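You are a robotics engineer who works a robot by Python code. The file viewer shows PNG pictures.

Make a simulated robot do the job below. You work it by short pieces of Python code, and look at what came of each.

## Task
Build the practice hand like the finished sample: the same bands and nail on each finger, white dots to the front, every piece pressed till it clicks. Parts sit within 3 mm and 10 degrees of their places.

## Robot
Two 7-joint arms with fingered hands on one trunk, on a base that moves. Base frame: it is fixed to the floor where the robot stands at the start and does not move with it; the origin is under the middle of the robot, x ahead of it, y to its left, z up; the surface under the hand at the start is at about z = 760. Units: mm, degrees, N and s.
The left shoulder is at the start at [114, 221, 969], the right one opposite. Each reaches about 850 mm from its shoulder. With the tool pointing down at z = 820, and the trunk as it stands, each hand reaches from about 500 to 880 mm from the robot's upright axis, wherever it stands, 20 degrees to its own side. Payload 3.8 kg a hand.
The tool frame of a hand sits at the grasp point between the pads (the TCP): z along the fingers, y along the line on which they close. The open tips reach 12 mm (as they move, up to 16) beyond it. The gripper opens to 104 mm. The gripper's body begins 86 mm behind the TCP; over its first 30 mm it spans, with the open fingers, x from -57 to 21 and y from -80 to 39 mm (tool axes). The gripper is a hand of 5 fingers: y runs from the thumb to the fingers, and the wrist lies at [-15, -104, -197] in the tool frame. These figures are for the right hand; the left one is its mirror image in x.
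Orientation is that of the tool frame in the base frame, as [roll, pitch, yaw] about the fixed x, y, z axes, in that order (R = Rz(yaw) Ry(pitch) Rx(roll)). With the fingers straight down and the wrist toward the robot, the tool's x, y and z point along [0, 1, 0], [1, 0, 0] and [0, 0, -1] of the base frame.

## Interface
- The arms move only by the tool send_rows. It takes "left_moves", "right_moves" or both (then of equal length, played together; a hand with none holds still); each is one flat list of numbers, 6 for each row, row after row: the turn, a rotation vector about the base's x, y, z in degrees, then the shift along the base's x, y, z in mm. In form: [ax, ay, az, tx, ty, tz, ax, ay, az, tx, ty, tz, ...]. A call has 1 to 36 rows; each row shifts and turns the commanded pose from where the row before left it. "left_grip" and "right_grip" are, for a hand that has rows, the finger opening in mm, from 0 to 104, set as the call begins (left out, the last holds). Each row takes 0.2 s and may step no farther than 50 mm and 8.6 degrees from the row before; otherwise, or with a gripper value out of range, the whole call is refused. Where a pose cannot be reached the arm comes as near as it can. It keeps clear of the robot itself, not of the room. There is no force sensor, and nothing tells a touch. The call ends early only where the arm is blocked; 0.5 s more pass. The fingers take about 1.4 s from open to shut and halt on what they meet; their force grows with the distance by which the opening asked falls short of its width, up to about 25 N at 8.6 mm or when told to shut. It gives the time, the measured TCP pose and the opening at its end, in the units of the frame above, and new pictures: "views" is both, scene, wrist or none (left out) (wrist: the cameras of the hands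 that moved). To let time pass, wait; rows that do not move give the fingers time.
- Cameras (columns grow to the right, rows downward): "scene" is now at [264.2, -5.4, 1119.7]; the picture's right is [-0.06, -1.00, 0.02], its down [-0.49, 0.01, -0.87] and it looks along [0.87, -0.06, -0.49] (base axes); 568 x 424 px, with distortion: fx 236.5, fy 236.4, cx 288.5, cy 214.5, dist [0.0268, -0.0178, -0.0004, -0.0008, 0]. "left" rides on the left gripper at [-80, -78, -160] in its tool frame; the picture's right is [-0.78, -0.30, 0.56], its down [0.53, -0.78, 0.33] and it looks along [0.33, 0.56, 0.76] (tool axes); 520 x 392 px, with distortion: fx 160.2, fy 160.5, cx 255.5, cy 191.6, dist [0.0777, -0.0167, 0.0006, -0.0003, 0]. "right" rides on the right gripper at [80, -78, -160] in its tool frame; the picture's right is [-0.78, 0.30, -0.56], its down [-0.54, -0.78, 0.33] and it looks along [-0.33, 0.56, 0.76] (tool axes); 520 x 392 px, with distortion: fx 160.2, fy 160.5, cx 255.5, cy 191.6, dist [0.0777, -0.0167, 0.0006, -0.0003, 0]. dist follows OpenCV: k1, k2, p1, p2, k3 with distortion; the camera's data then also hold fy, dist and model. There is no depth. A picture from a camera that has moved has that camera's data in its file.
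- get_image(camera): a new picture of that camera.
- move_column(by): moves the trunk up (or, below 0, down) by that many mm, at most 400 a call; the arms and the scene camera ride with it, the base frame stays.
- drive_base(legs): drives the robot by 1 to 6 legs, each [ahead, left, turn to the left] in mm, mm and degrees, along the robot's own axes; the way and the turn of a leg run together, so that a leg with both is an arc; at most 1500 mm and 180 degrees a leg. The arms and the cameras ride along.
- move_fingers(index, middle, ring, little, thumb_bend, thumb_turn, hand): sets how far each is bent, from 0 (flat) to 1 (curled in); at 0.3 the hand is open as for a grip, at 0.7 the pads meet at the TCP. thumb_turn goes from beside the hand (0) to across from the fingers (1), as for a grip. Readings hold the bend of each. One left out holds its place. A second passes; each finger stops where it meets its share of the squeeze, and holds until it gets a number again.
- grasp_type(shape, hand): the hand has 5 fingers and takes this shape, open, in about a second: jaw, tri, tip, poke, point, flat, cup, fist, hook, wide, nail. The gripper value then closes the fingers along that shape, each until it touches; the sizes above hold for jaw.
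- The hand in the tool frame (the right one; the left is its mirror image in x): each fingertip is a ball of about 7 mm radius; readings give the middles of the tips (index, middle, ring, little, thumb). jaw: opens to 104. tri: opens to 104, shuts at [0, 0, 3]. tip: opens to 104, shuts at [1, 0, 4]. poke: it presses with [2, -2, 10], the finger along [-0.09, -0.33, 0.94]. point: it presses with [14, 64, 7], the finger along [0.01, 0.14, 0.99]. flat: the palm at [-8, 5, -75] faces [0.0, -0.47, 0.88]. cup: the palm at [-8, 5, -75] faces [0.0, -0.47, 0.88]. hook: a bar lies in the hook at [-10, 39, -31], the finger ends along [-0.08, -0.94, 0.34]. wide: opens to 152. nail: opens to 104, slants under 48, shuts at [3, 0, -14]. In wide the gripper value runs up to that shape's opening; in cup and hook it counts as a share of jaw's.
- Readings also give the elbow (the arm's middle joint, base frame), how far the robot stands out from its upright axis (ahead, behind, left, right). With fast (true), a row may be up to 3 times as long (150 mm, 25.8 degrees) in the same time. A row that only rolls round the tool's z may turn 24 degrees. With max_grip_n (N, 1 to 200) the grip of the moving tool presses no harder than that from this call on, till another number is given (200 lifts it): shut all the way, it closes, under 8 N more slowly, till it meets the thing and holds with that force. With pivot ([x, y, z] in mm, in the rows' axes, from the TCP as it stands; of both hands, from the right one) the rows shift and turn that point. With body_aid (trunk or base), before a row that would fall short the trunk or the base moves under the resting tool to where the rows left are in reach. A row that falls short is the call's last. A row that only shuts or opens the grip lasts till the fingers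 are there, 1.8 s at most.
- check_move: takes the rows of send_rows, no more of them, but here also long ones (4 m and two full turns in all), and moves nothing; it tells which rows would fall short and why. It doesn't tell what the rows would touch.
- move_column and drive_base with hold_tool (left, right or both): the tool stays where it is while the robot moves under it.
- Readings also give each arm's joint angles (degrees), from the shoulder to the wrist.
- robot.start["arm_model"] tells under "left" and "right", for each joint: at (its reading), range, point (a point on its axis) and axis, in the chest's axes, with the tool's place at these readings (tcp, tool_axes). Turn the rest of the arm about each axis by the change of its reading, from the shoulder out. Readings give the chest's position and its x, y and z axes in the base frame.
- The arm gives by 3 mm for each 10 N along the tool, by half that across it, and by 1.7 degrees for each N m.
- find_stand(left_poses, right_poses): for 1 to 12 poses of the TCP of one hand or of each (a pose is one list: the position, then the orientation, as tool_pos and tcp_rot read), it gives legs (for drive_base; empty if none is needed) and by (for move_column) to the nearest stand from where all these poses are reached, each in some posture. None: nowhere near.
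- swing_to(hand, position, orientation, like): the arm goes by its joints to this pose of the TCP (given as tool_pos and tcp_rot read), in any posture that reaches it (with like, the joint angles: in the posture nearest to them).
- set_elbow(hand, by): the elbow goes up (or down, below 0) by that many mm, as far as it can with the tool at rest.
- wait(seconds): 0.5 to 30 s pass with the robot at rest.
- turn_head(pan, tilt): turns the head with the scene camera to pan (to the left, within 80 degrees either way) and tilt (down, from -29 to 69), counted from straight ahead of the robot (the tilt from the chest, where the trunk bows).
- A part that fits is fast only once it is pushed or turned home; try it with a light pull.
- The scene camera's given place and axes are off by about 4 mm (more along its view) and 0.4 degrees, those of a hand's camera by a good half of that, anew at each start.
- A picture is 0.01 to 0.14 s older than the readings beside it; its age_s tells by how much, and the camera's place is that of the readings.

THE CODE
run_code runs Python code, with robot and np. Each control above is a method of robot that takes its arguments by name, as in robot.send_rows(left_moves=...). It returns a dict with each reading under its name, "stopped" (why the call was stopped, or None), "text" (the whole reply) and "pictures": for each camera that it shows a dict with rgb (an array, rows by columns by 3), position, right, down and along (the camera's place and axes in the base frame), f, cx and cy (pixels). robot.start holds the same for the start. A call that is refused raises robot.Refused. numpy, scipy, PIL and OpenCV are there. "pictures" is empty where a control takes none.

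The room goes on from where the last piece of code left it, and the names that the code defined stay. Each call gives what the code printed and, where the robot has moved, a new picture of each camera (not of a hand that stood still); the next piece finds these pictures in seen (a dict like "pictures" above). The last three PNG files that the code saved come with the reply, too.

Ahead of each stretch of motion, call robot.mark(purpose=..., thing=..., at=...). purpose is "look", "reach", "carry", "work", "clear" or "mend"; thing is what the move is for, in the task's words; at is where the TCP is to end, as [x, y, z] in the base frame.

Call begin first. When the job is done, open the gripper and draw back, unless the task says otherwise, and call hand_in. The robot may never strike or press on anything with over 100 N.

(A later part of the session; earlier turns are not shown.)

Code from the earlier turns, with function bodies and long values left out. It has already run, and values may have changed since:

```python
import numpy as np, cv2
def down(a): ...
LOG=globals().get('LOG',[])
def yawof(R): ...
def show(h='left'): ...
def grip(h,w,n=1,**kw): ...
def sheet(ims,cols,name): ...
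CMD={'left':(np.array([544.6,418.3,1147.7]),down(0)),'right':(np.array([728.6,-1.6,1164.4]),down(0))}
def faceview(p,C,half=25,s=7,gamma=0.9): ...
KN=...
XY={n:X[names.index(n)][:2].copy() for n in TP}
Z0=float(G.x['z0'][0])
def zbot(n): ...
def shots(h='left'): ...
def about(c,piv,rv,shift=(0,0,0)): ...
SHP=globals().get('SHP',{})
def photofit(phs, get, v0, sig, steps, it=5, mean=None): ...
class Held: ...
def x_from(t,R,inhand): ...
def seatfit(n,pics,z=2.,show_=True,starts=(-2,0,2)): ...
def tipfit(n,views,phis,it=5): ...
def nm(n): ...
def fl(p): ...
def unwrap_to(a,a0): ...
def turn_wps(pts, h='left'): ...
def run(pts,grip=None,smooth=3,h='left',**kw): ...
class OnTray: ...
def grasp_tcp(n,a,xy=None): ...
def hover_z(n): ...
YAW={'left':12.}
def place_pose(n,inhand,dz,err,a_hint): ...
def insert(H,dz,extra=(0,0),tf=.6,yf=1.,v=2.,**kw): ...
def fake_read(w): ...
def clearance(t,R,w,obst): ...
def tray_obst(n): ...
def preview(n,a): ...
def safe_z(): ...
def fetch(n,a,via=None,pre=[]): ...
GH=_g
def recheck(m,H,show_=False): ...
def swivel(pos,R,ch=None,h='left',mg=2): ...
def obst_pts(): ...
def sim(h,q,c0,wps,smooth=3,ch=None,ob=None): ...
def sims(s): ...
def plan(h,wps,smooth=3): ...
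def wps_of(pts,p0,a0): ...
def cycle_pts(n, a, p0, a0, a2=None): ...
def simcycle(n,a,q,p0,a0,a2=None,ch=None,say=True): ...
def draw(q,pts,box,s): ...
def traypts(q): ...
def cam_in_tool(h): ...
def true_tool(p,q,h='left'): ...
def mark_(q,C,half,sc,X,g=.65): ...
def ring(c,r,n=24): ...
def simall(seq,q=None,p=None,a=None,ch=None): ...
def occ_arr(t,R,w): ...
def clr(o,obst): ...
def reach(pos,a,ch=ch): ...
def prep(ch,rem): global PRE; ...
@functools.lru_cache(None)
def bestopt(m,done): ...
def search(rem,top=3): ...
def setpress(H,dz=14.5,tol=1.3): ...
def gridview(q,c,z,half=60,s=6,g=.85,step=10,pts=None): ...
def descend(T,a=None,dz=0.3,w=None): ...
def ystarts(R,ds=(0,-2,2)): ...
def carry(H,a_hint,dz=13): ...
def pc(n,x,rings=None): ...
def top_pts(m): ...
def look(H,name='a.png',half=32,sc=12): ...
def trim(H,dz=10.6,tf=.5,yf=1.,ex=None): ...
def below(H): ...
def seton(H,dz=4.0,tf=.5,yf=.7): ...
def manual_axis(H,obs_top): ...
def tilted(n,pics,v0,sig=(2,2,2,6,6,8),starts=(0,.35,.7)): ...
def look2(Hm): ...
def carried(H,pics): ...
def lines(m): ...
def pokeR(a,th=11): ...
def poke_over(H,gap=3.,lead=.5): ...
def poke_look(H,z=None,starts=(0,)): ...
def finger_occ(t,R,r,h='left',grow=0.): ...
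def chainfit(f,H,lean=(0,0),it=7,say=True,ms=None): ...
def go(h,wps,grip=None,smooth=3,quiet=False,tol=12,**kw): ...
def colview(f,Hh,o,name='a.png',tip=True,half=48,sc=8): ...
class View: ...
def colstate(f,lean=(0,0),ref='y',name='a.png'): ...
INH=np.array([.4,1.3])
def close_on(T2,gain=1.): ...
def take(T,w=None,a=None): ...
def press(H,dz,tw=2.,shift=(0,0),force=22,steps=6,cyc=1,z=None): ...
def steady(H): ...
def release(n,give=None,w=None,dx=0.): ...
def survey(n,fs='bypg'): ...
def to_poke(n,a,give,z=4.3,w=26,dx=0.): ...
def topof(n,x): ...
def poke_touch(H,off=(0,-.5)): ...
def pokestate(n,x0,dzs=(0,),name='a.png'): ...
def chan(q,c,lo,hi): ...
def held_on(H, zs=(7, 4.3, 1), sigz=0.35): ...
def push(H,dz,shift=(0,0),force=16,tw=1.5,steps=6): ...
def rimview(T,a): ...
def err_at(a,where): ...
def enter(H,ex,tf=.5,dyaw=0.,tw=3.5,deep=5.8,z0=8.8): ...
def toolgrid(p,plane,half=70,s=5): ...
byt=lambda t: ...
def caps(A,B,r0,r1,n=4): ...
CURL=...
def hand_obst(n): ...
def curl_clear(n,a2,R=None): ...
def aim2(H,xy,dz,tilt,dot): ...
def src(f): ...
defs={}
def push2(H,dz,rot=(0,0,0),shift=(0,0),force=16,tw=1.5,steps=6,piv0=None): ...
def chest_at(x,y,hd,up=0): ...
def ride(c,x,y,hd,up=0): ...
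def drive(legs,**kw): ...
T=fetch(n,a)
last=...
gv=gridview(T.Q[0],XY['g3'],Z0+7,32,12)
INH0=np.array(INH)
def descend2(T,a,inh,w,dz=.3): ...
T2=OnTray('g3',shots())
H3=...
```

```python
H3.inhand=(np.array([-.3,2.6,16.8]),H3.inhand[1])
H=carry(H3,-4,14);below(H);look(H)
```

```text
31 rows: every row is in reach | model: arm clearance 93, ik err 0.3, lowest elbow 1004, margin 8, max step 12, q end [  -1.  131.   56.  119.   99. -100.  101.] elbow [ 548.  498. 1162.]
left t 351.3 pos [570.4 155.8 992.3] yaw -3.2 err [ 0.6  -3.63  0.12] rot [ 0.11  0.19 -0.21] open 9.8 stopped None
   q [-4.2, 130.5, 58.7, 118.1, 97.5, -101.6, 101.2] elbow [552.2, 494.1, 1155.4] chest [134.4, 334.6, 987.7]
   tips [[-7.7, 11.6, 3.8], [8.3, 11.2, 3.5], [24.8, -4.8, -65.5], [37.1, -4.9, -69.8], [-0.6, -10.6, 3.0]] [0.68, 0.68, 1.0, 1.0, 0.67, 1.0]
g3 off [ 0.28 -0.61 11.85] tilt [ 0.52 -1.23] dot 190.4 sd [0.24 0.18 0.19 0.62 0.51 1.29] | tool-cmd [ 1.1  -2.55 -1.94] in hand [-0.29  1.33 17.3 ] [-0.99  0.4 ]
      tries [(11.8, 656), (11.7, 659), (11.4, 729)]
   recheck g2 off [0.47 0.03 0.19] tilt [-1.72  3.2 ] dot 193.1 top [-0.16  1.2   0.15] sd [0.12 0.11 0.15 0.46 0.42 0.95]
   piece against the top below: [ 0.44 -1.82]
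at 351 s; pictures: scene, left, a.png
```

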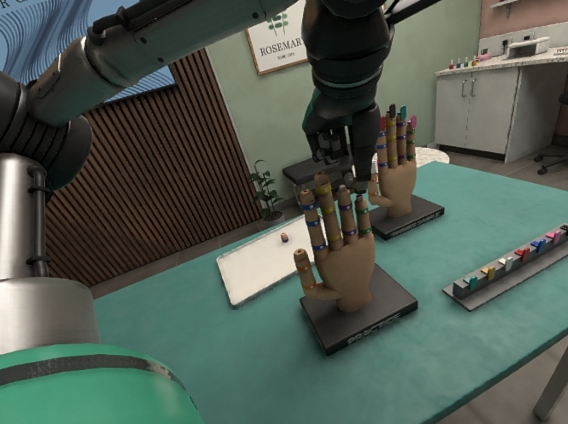

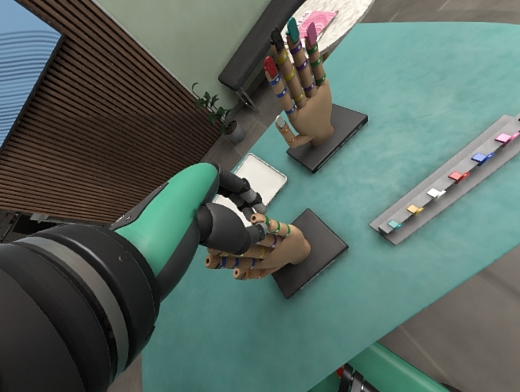

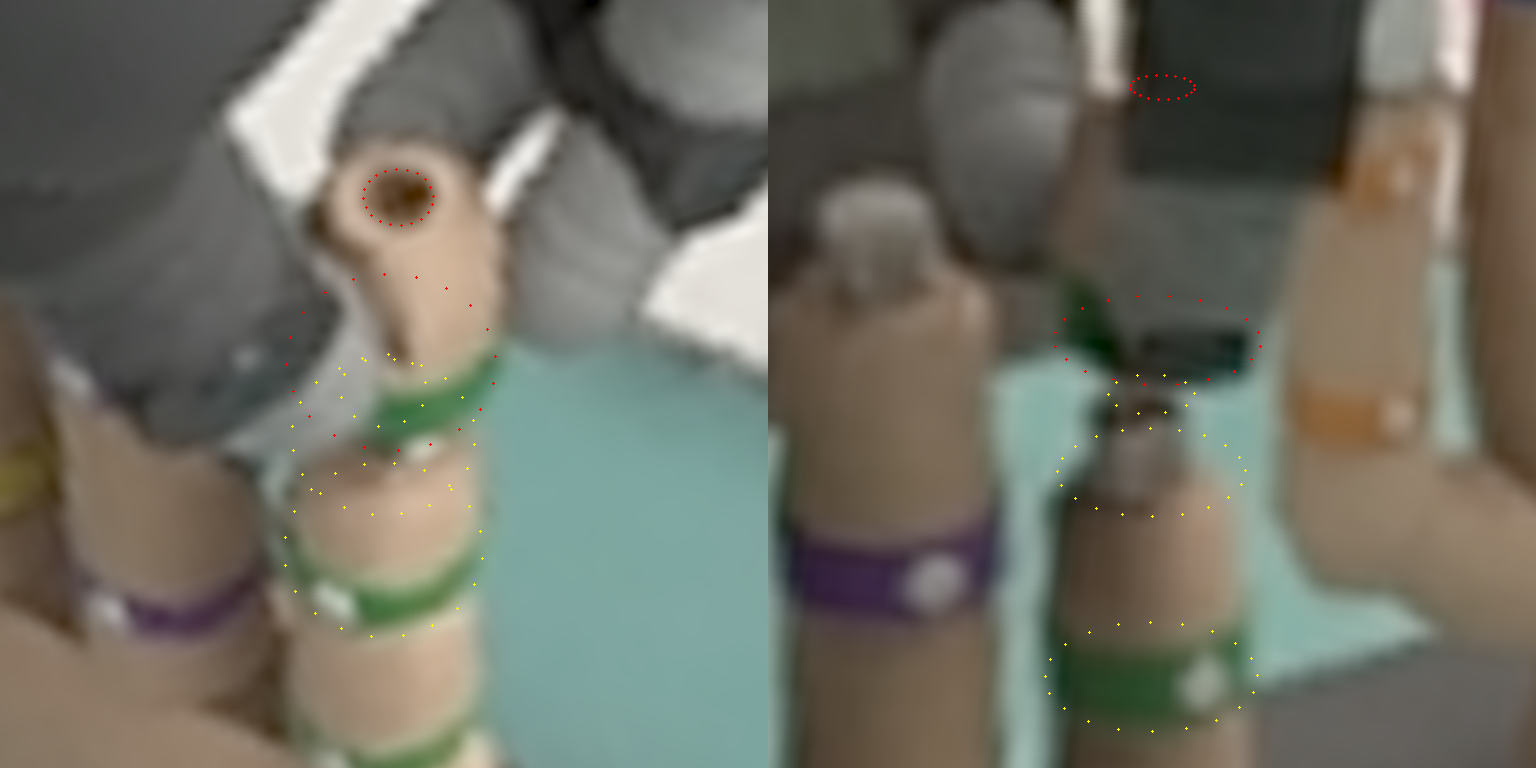

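```python
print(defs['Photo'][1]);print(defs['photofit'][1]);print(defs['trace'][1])
ims=[]
for yw in (172,178,184,190,196,202):
    x0=H.x.copy();x0[5]=yw
    v,sd,c=photofit(H.phs,lambda v,k:(v,SHP['g3'],None),x0,(2,2,1.5,2.5,2.5,.05),[.3,.3,.4,.8,.8,3],6,mean=x0)
    print(yw,v-np.r_[KN['little'][:2],zbot('g3'),0,0,0],round(c),[round(p.cost) for p in H.phs])
    ims.append(H.phs[0].pics(H.x[:3]+[0,0,12],20,10))
sheet([ims[0][0]]+[i[1] for i in ims],4,'a.png')
```

```text
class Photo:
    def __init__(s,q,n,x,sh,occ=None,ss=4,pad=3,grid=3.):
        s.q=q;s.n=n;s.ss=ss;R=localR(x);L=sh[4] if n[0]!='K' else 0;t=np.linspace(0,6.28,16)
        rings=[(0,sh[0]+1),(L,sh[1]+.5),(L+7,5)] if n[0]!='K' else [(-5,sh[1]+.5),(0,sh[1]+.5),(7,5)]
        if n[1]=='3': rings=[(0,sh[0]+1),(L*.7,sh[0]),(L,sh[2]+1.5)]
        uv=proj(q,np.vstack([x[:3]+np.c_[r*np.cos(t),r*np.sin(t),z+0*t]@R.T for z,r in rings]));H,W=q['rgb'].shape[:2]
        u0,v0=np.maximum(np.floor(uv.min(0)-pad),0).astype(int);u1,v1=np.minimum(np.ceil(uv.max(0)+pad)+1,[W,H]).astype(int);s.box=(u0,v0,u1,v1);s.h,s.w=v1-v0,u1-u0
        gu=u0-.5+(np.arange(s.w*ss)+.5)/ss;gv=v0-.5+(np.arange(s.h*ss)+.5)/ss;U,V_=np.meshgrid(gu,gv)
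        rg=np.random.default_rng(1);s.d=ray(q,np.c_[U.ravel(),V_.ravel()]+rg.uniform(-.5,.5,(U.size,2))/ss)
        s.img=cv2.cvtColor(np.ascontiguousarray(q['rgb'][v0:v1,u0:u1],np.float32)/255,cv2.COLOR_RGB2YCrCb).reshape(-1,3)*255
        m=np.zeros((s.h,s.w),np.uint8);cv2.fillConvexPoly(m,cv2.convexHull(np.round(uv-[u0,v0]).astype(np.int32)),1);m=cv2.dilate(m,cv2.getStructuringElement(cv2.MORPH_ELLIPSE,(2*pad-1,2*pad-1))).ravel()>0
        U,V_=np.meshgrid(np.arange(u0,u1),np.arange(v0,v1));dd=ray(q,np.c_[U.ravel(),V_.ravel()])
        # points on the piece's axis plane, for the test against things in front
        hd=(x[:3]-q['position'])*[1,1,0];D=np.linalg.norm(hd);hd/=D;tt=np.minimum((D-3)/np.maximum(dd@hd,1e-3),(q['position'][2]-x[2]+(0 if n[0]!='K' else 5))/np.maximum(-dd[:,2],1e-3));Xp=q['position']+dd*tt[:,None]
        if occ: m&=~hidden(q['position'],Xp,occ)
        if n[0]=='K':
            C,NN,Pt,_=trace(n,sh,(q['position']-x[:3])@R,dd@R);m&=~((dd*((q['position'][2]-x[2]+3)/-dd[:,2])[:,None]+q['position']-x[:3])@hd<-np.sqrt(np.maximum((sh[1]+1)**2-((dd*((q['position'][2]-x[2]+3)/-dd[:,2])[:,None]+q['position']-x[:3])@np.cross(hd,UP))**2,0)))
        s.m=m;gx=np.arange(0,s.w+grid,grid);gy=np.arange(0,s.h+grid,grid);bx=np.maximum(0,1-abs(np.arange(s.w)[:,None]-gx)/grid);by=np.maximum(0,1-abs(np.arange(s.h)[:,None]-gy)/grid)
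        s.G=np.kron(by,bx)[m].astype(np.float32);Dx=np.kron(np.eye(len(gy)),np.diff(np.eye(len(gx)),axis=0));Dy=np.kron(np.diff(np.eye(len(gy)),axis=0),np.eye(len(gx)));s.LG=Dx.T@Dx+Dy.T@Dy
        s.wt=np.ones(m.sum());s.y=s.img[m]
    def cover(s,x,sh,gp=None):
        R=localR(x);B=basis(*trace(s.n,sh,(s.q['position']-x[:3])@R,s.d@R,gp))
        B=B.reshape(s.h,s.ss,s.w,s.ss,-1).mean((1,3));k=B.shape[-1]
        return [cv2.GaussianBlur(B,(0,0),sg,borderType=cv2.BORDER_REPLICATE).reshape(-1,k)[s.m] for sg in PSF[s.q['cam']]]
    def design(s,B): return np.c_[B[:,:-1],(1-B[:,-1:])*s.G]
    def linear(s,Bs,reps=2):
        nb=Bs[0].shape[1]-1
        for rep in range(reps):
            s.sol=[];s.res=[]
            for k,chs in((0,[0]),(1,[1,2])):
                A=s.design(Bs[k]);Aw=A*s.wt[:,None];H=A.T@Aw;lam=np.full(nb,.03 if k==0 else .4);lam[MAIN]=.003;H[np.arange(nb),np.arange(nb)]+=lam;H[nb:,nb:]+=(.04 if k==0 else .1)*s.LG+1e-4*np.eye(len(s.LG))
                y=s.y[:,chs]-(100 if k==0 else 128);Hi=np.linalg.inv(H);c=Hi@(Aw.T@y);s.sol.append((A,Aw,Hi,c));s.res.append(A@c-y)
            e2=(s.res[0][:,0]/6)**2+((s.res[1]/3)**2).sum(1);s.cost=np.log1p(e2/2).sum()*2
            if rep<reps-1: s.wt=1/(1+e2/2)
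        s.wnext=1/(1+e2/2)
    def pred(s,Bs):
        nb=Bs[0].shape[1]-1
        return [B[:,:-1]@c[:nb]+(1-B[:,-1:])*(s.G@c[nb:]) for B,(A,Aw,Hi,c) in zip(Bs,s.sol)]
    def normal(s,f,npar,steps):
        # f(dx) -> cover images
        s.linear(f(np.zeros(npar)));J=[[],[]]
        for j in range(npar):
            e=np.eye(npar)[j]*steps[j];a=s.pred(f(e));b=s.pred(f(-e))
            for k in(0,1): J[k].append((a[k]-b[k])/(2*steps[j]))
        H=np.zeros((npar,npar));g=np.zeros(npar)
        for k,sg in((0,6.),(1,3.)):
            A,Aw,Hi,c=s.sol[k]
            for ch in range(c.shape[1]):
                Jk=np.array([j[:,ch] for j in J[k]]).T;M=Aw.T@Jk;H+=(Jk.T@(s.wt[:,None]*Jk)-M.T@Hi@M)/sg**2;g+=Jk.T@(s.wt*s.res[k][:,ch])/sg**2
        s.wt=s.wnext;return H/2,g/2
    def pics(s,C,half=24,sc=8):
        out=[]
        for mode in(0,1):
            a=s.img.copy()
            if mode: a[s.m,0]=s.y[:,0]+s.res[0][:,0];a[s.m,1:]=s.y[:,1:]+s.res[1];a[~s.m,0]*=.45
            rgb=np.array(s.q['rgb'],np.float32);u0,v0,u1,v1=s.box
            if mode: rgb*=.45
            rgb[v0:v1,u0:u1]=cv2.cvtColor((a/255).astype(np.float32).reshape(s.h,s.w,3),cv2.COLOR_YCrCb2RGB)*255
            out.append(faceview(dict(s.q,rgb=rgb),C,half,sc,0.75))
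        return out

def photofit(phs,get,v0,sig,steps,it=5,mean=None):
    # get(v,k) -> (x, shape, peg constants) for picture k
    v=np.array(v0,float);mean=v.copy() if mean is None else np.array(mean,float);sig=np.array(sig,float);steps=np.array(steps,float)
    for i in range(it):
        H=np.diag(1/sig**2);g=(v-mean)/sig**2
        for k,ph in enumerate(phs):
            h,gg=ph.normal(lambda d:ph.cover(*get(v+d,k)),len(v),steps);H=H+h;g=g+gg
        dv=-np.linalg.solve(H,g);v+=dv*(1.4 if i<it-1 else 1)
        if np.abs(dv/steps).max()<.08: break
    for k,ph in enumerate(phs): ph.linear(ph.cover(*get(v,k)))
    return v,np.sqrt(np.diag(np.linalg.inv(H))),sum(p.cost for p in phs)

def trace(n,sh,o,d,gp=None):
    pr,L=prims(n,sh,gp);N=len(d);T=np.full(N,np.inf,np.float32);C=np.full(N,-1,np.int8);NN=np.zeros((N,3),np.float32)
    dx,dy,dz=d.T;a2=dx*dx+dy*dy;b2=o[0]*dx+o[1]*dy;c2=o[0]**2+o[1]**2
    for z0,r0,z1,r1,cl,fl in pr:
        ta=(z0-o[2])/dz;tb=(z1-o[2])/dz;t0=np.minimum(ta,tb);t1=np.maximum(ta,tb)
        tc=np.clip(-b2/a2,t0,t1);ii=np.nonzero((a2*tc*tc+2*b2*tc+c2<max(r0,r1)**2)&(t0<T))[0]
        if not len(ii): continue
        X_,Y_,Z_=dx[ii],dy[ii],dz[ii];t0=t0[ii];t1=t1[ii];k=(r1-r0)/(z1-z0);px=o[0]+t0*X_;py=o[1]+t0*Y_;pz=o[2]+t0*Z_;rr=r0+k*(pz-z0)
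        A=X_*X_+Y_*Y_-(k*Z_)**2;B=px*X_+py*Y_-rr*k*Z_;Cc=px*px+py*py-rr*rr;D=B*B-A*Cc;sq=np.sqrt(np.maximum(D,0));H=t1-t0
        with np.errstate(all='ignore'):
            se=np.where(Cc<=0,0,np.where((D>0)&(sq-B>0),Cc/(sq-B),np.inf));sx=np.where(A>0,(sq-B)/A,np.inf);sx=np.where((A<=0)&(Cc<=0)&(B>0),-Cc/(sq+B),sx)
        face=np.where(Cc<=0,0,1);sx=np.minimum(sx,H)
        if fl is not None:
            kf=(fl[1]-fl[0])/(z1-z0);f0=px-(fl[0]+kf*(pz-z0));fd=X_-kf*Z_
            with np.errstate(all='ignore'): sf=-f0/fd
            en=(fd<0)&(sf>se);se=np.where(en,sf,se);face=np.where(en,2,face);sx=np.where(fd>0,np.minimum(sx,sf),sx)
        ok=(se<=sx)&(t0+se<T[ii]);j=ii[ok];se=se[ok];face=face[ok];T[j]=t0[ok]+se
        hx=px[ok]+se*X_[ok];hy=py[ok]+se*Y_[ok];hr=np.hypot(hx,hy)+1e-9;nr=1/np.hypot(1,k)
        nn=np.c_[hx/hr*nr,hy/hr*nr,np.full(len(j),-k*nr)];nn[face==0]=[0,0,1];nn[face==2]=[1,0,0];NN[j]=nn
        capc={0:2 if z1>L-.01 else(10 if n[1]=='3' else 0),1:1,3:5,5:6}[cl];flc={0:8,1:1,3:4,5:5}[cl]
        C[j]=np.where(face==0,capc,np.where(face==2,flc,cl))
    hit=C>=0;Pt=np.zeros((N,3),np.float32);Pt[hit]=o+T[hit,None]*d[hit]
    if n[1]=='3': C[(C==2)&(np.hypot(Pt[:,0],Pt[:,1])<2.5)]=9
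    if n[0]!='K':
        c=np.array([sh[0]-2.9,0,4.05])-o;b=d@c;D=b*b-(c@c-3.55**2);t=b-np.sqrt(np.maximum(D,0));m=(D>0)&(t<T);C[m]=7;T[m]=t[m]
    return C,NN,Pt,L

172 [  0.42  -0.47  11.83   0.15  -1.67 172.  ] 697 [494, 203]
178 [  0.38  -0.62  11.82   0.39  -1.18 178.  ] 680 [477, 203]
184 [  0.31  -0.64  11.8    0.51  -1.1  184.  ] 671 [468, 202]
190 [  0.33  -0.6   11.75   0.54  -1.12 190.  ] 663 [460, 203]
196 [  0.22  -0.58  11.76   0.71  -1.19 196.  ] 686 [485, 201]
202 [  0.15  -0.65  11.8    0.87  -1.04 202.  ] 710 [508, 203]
at 351 s; pictures: a.png
```

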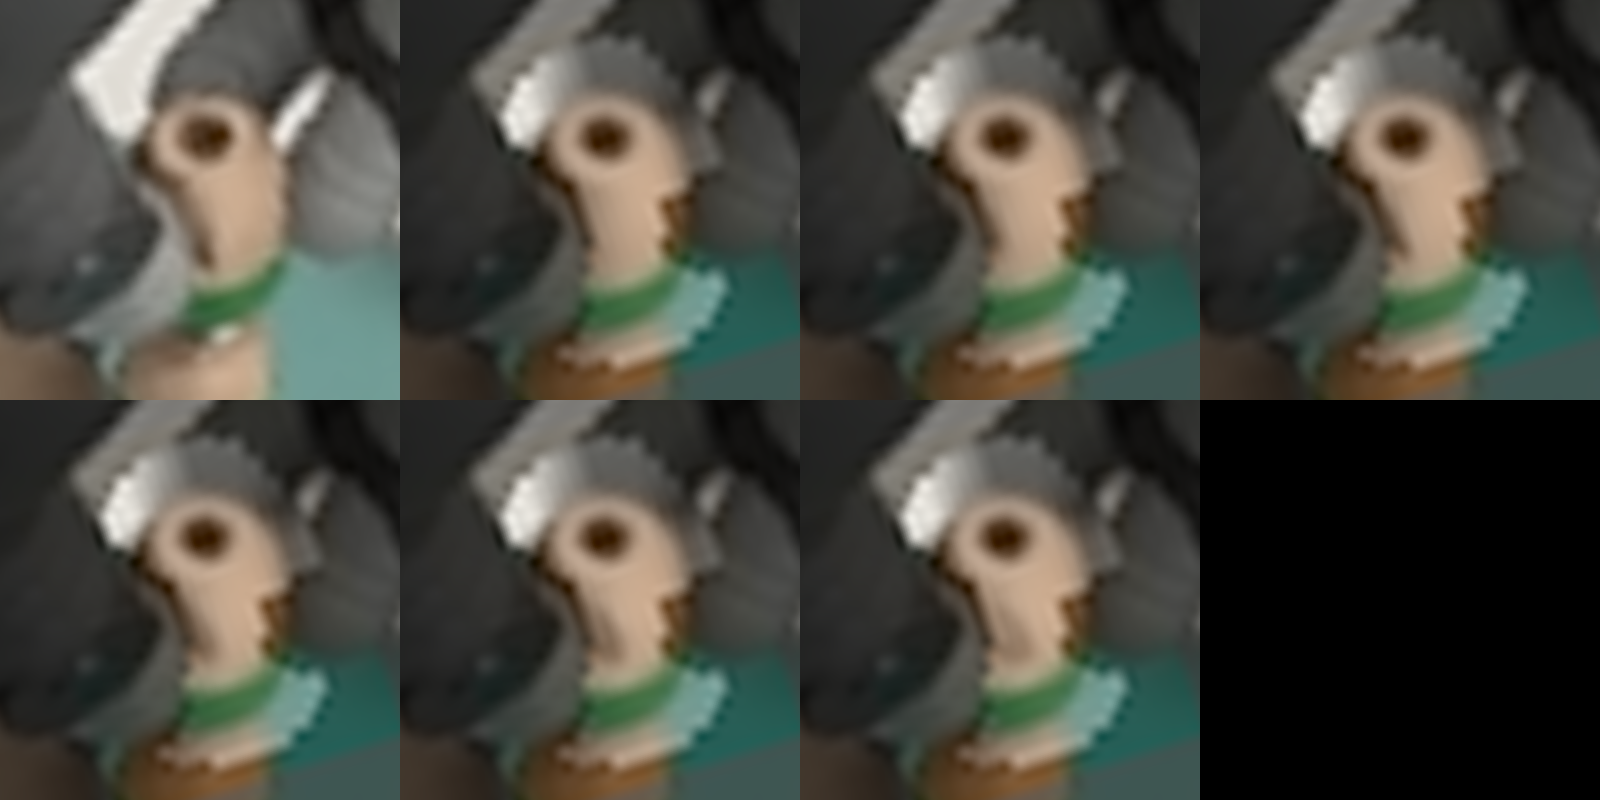

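```python
def lineup(H,xy,dz,tilt,dot):
    pa,Ra=aim2(H,xy,dz,tilt,dot);go('left',[(pa,Ra,2.5,2.5)],smooth=2,quiet=True);YAW['left']=unwrap_to(yawof(Ra),YAW['left'])
    Hn=Held(H.n,shots(),prev=H,sig=(1.5,1.5,1.2,2,2,4),it=8,starts=ystarts(CMD['left'][1],(0,-1.5,1.5)));below(Hn);return Hn
H=lineup(H,(.4,.7),9.6,(.3,1.),192.5);show();look(H)
```

```text
g3 off [ 1.37  1.5  10.69] tilt [-0.19  1.08] dot 190.7 sd [0.25 0.18 0.16 0.62 0.56 1.49] | tool-cmd [ 1.02 -2.42  0.71] in hand [ 0.51  2.34 18.84] [-1.1  -0.03]
      tries [(10.8, 738), (10.7, 730), (10.9, 744)]
   recheck g2 off [-0.25  0.42  0.3 ] tilt [1.28 1.67] dot 194.0 top [0.22 1.03 0.28] sd [0.16 0.11 0.14 0.66 0.43 1.01]
   piece against the top below: [1.15 0.47]
left t 352.4 pos [571.6 159.6 990.4] yaw -0.8 err [ 1.77 -1.77  0.5 ] rot [-0.19  0.21  0.1 ] open 9.8 stopped None
   q [-3.5, 129.3, 58.3, 119.6, 97.0, -101.4, 104.8] elbow [557.1, 500.5, 1150.0] chest [134.4, 334.6, 987.7]
   tips [[-7.7, 11.6, 3.8], [8.3, 11.2, 3.5], [24.8, -4.8, -65.5], [37.1, -4.9, -69.8], [-0.6, -10.6, 3.0]] [0.68, 0.68, 1.0, 1.0, 0.67, 1.0]
at 352 s; pictures: scene, a.png
```

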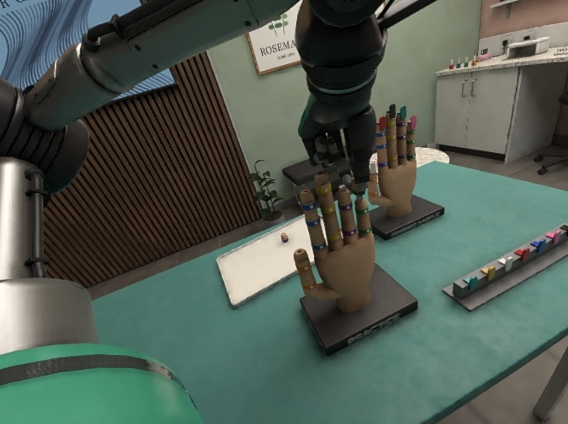

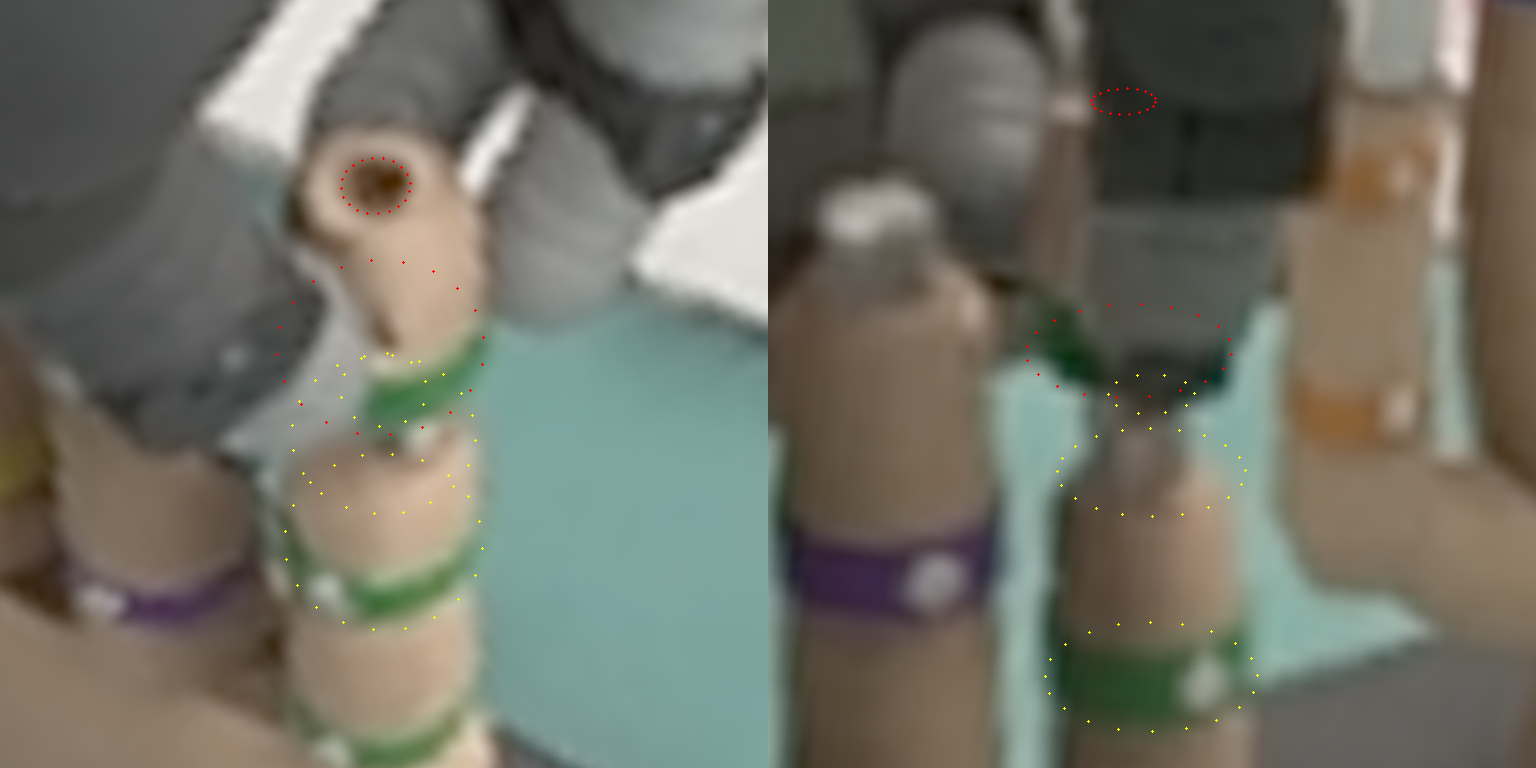

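```python
H5=enter(H,(0.55,1.15),0.,1.,tw=3.,deep=5.6)
look(H5)
```

```text
5 rows: every row is in reach | model: arm clearance 133, ik err 0.3, lowest elbow 1150, margin 13, max step 3, q end [  -4.  129.   58.  121.   97. -101.  107.] elbow [ 556.  498. 1152.]
left t 353.7 pos [571.1 158.9 985.1] yaw -0.2 err [ 2.09 -2.07  2.69] rot [-0.09  0.   -0.29] open 9.9 stopped None
   q [-3.7, 129.5, 57.7, 120.4, 96.7, -101.0, 106.2] elbow [554.6, 496.9, 1153.0] chest [133.9, 334.6, 987.8]
   tips [[-8.8, 11.2, 3.4], [8.5, 10.3, 2.9], [24.8, -4.8, -65.5], [37.1, -4.9, -69.8], [-0.6, -10.6, 3.0]] [0.68, 0.68, 1.0, 1.0, 0.67, 1.0]
g3 off [1.   0.76 4.76] tilt [-2.94  2.48] dot 191.5 sd [0.2  0.14 0.17 0.54 0.44 1.15] | tool-cmd [ 0.91 -2.06  1.13] in hand [-0.25  2.89 17.72] [ 0.26 -2.71]
      tries [(4.7, 716), (4.5, 731), (4.7, 719)]
   recheck g2 off [-0.58  0.15  0.1 ] tilt [2.86 0.85] dot 194.2 top [0.47 0.46 0.07] sd [0.14 0.11 0.15 0.64 0.5  1.19]
   piece against the top below: [0.53 0.31]
at 354 s; pictures: scene, left, a.png
```

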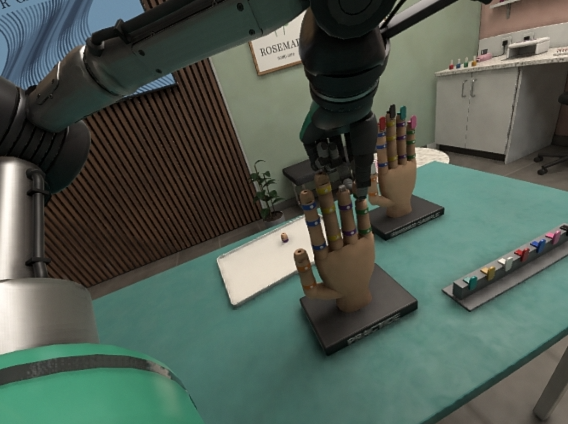

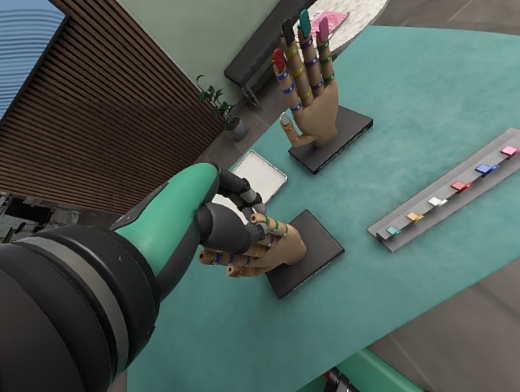

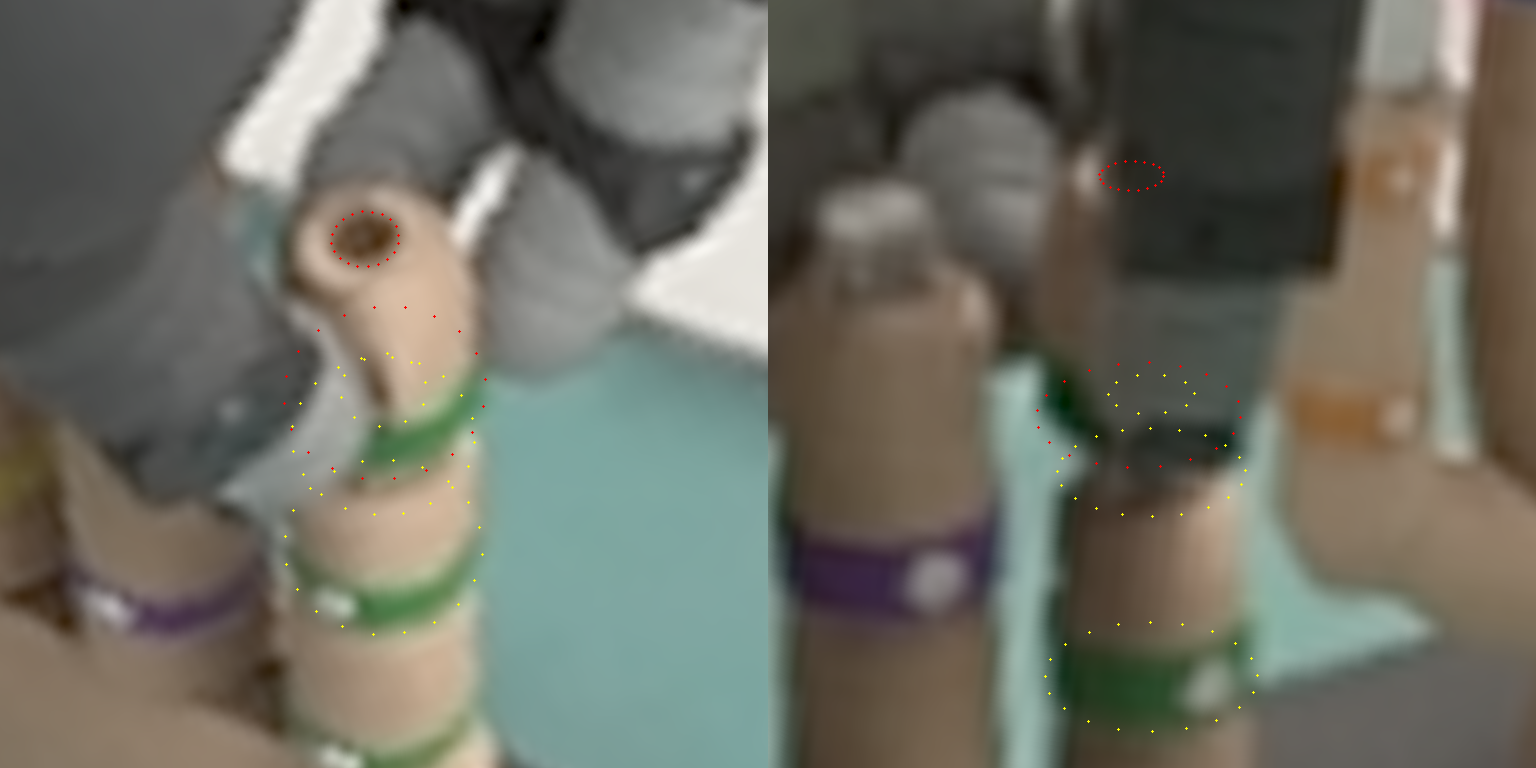

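```python
p0,R0=CMD['left']
go('left',[(p0+[0,0,1.8],R0,4)],smooth=1,quiet=True)
go('left',[(p0+[0,0,1.8],R0,1),(p0+[0.1,0,1.7],R0,.1),(p0+[.3,-.3,-1.0],R0,3)],grip=19,smooth=1)
Hq=Held('g3',shots(),x0=np.r_[H5.x[:3],0,1,H5.x[5]],sig=(1,1,.8,3,3,5),it=8,starts=ystarts(CMD['left'][1],(0,-1.5,1.5)));below(Hq);look(Hq)
```

```text
left t 355.7 pos [570.4 158.8 983.2] yaw -0.2 err [ 1.09 -1.87  1.79] rot [ 0.01  0.1  -0.3 ] open 19.4 stopped None
   q [-3.8, 129.6, 57.6, 120.4, 96.7, -100.9, 106.2] elbow [554.6, 496.9, 1153.0] chest [133.9, 334.7, 987.9]
   tips [[-9.0, 15.8, 4.0], [8.6, 17.5, 4.5], [25.5, -6.0, -56.8], [36.0, -8.5, -63.9], [0.2, -17.2, 2.3]] [0.63, 0.63, 0.96, 0.98, 0.62, 1.0]
g3 off [2.39 0.85 4.99] tilt [-3.41  3.78] dot 186.5 sd [0.15 0.15 0.16 0.4  0.45 1.26] | tool-cmd [ 2.29 -1.33  0.29] in hand [-0.7   2.57 15.68] [ 1.64 -3.03]
      tries [(5.1, 878), (5.2, 871), (5.0, 866)]
   recheck g2 off [ 1.33  0.35 -0.15] tilt [-2.21 -0.14] dot 198.7 top [ 0.52  0.3  -0.17] sd [0.18 0.13 0.17 0.65 0.47 1.36]
   piece against the top below: [1.87 0.54]
at 356 s; pictures: scene, left, a.png
```

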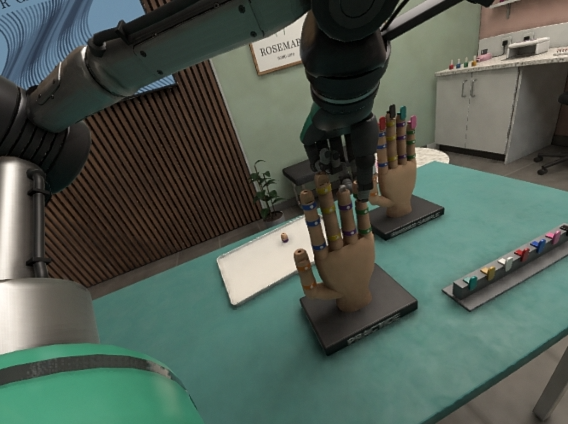

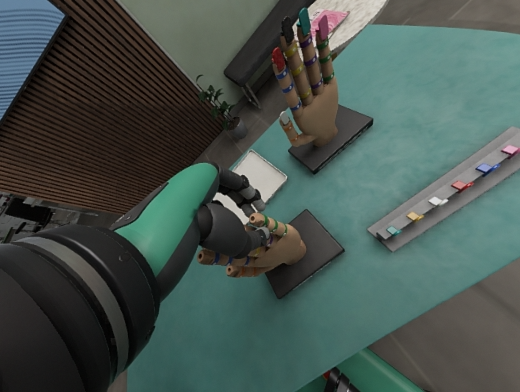

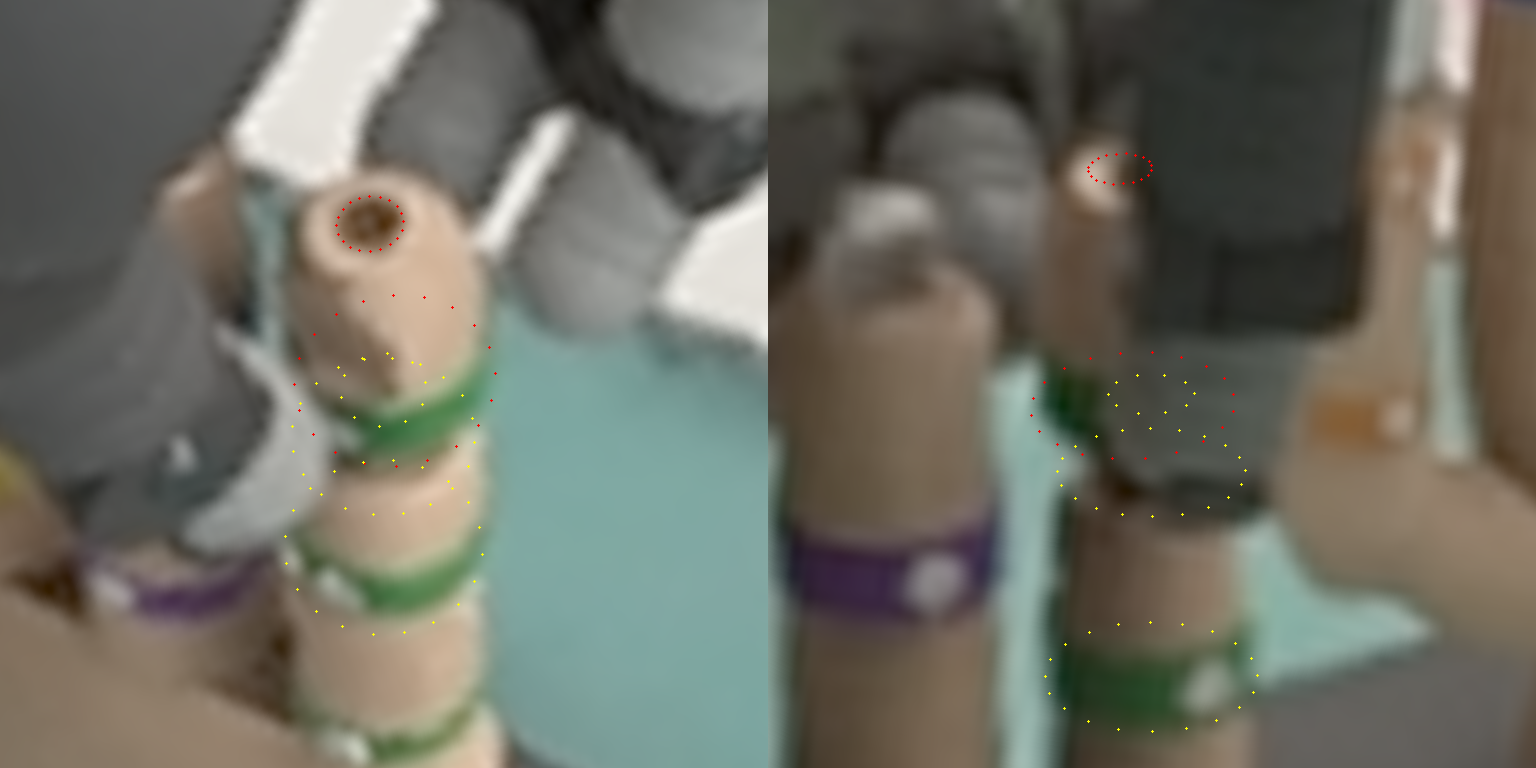

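```python
o=chainfit('y',Hq)
C=np.array([565,195,1020.]);sheet([faceview(Hq.Q[1],C,45,8),faceview(H5.Q[1],C,45,8)],2,'a.png')
CU=CURL.copy();oo=np.c_[Hq.t+CU[:,:3]@Hq.R.T,CU[:,3]];print(sorted((round(clr(oo,[b]),1),b[0]) for b in hand_obst('g3'))[:4])
```

```text
y1 foot [-0.79 -0.05  0.42] tilt [-2.06  0.91] dot 196.3 top [-2.4   0.67  0.38] cost 1.01
    y2 foot [-1.17  0.47  0.45] tilt [-0.43  0.74] dot 190.3 top [-1.39  0.84  0.45] cost 0.65
    y3 foot [-1.71  0.53  0.34] tilt [-1.49  0.3 ] dot 184.6 top [-2.4   0.67  0.33] cost 0.63
[(4.0, 'mid top'), (6.1, 'y3'), (8.6, 'y3'), (21.3, 'ring top')]
at 356 s; pictures: a.png
```

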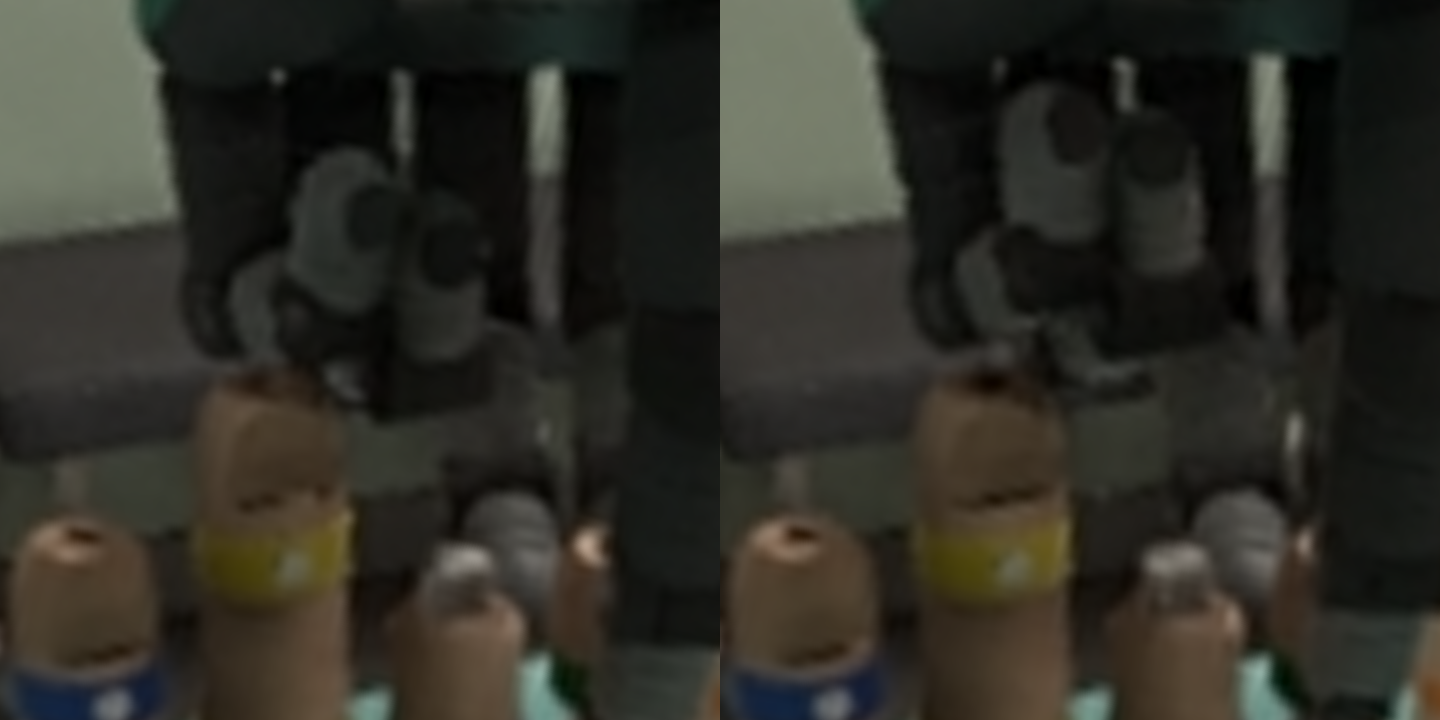

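```python
for Hh in (H,H5): chainfit('y',Hh)
C=np.array([562,206,990.]);k=KN['mid'];nomp=np.vstack([ring([k[0],k[1],z],r,24) for z,r in((1020.2,2.6),(zbot('y3')+1,9.5),(zbot('y2')+1,10))])
sheet([mark_(q,C,45,8,nomp) for q in (T.Q[1],Hq.Q[1],H.Q[0],Hq.Q[0])],2,'a.png')
```

```text
y1 foot [-0.   -0.12 -0.43] tilt [-0.42  0.47] dot 198.0 top [-0.33  0.25 -0.43] cost 0.99
    y2 foot [ 1.49  0.03 -0.83] tilt [ 0.09 -0.14] dot 190.6 top [ 1.54 -0.04 -0.83] cost 0.69
    y3 foot [ 1.71 -0.25 -0.85] tilt [-1.33  2.46] dot 185.8 top [ 1.1   0.87 -0.88] cost 0.37
    y1 foot [-0.55 -0.1   0.03] tilt [-0.96  0.7 ] dot 196.5 top [-1.3   0.45  0.02] cost 0.97
    y2 foot [ 0.73 -0.04 -0.67] tilt [-0.23  1.34] dot 189.7 top [ 0.62  0.63 -0.67] cost 0.63
    y3 foot [ 0.98  0.02 -0.78] tilt [-0.62  1.32] dot 186.2 top [ 0.7   0.62 -0.78] cost 0.49
at 356 s; pictures: a.png
```

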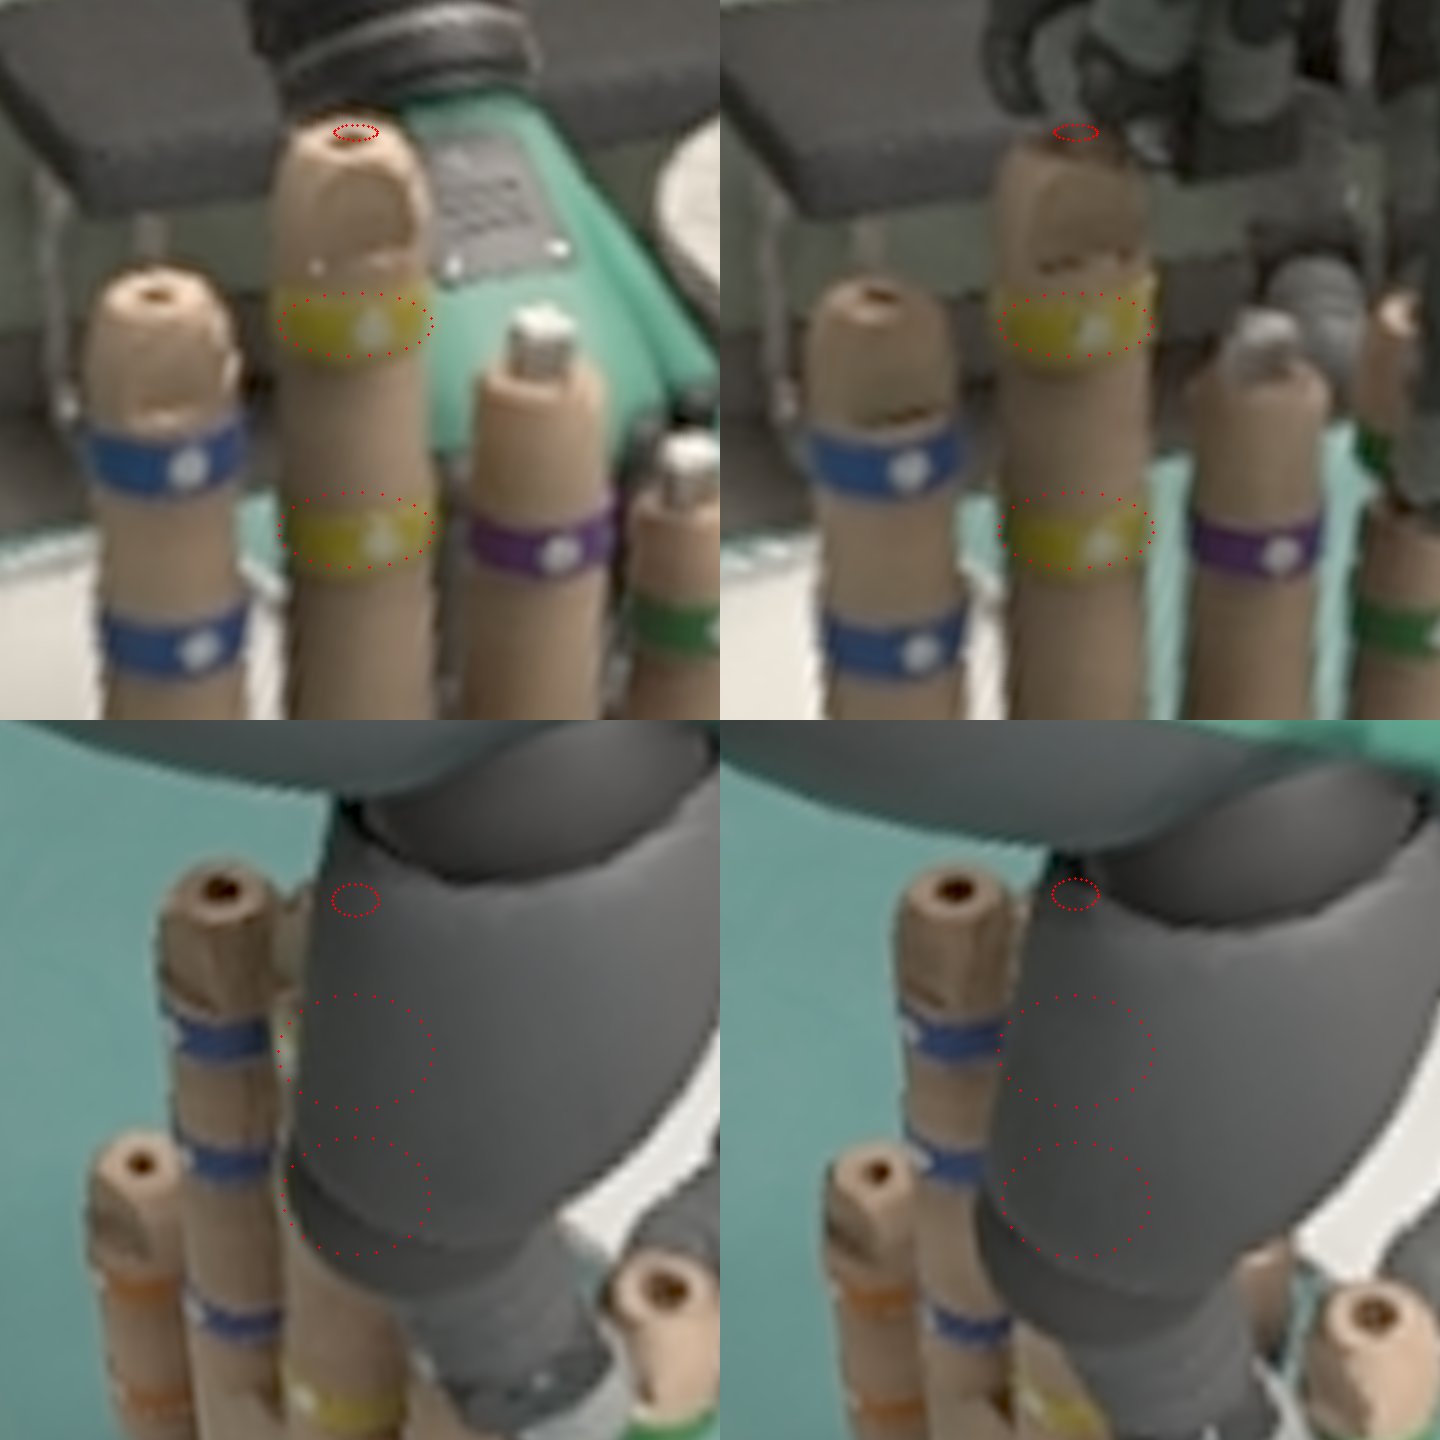

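```python
k=KN['little'];c0=CMD['left'];piv=c0[0]+np.array([k[0]+.8,k[1]+.7,975])-Hq.t
c=about(c0,piv,(0,0,-6),(-.6,0,-1.6));go('left',[(*c,3,4)],smooth=1,quiet=True);YAW['left']=unwrap_to(yawof(c[1]),YAW['left'])
grip('left',0,max_grip_n=9)
Hr=Held('g3',shots(),x0=np.r_[k[0]+.8,k[1]+.7,zbot('g3')+4.7,0,1,189],sig=(1.2,1.2,.8,3,3,4),it=8,starts=ystarts(CMD['left'][1],(0,-1.5,1.5)));below(Hr);look(Hr)
```

```text
left t 358.0 pos [568.9 158.8 981.7] yaw -5.9 err [ 0.04 -1.98  1.89] rot [-0.   -0.1   0.01] open 11.3 stopped None
   q [-3.3, 127.3, 57.8, 122.1, 95.4, -98.6, 101.3] elbow [556.5, 504.6, 1145.9] chest [134.1, 334.7, 987.7]
   tips [[-9.3, 11.2, 3.2], [9.3, 10.8, 4.5], [25.1, -7.0, -59.8], [36.8, -7.9, -66.3], [0.7, -12.1, 2.7]] [0.68, 0.67, 0.98, 0.99, 0.66, 1.0]
g3 off [0.18 0.2  5.08] tilt [-4.74  4.88] dot 187.0 sd [0.15 0.12 0.16 0.38 0.41 0.88] | tool-cmd [ 0.11 -2.41  1.47] in hand [-0.1   3.07 15.15] [ 2.31 -4.78]
      tries [(5.1, 797), (5.1, 800), (4.3, 1079)]
   recheck g2 off [ 0.12  0.11 -0.12] tilt [0.26 0.59] dot 193.1 top [ 0.22  0.33 -0.12] sd [0.14 0.11 0.16 0.63 0.5  1.04]
   piece against the top below: [-0.03 -0.13]
at 358 s; pictures: scene, left, a.png
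```

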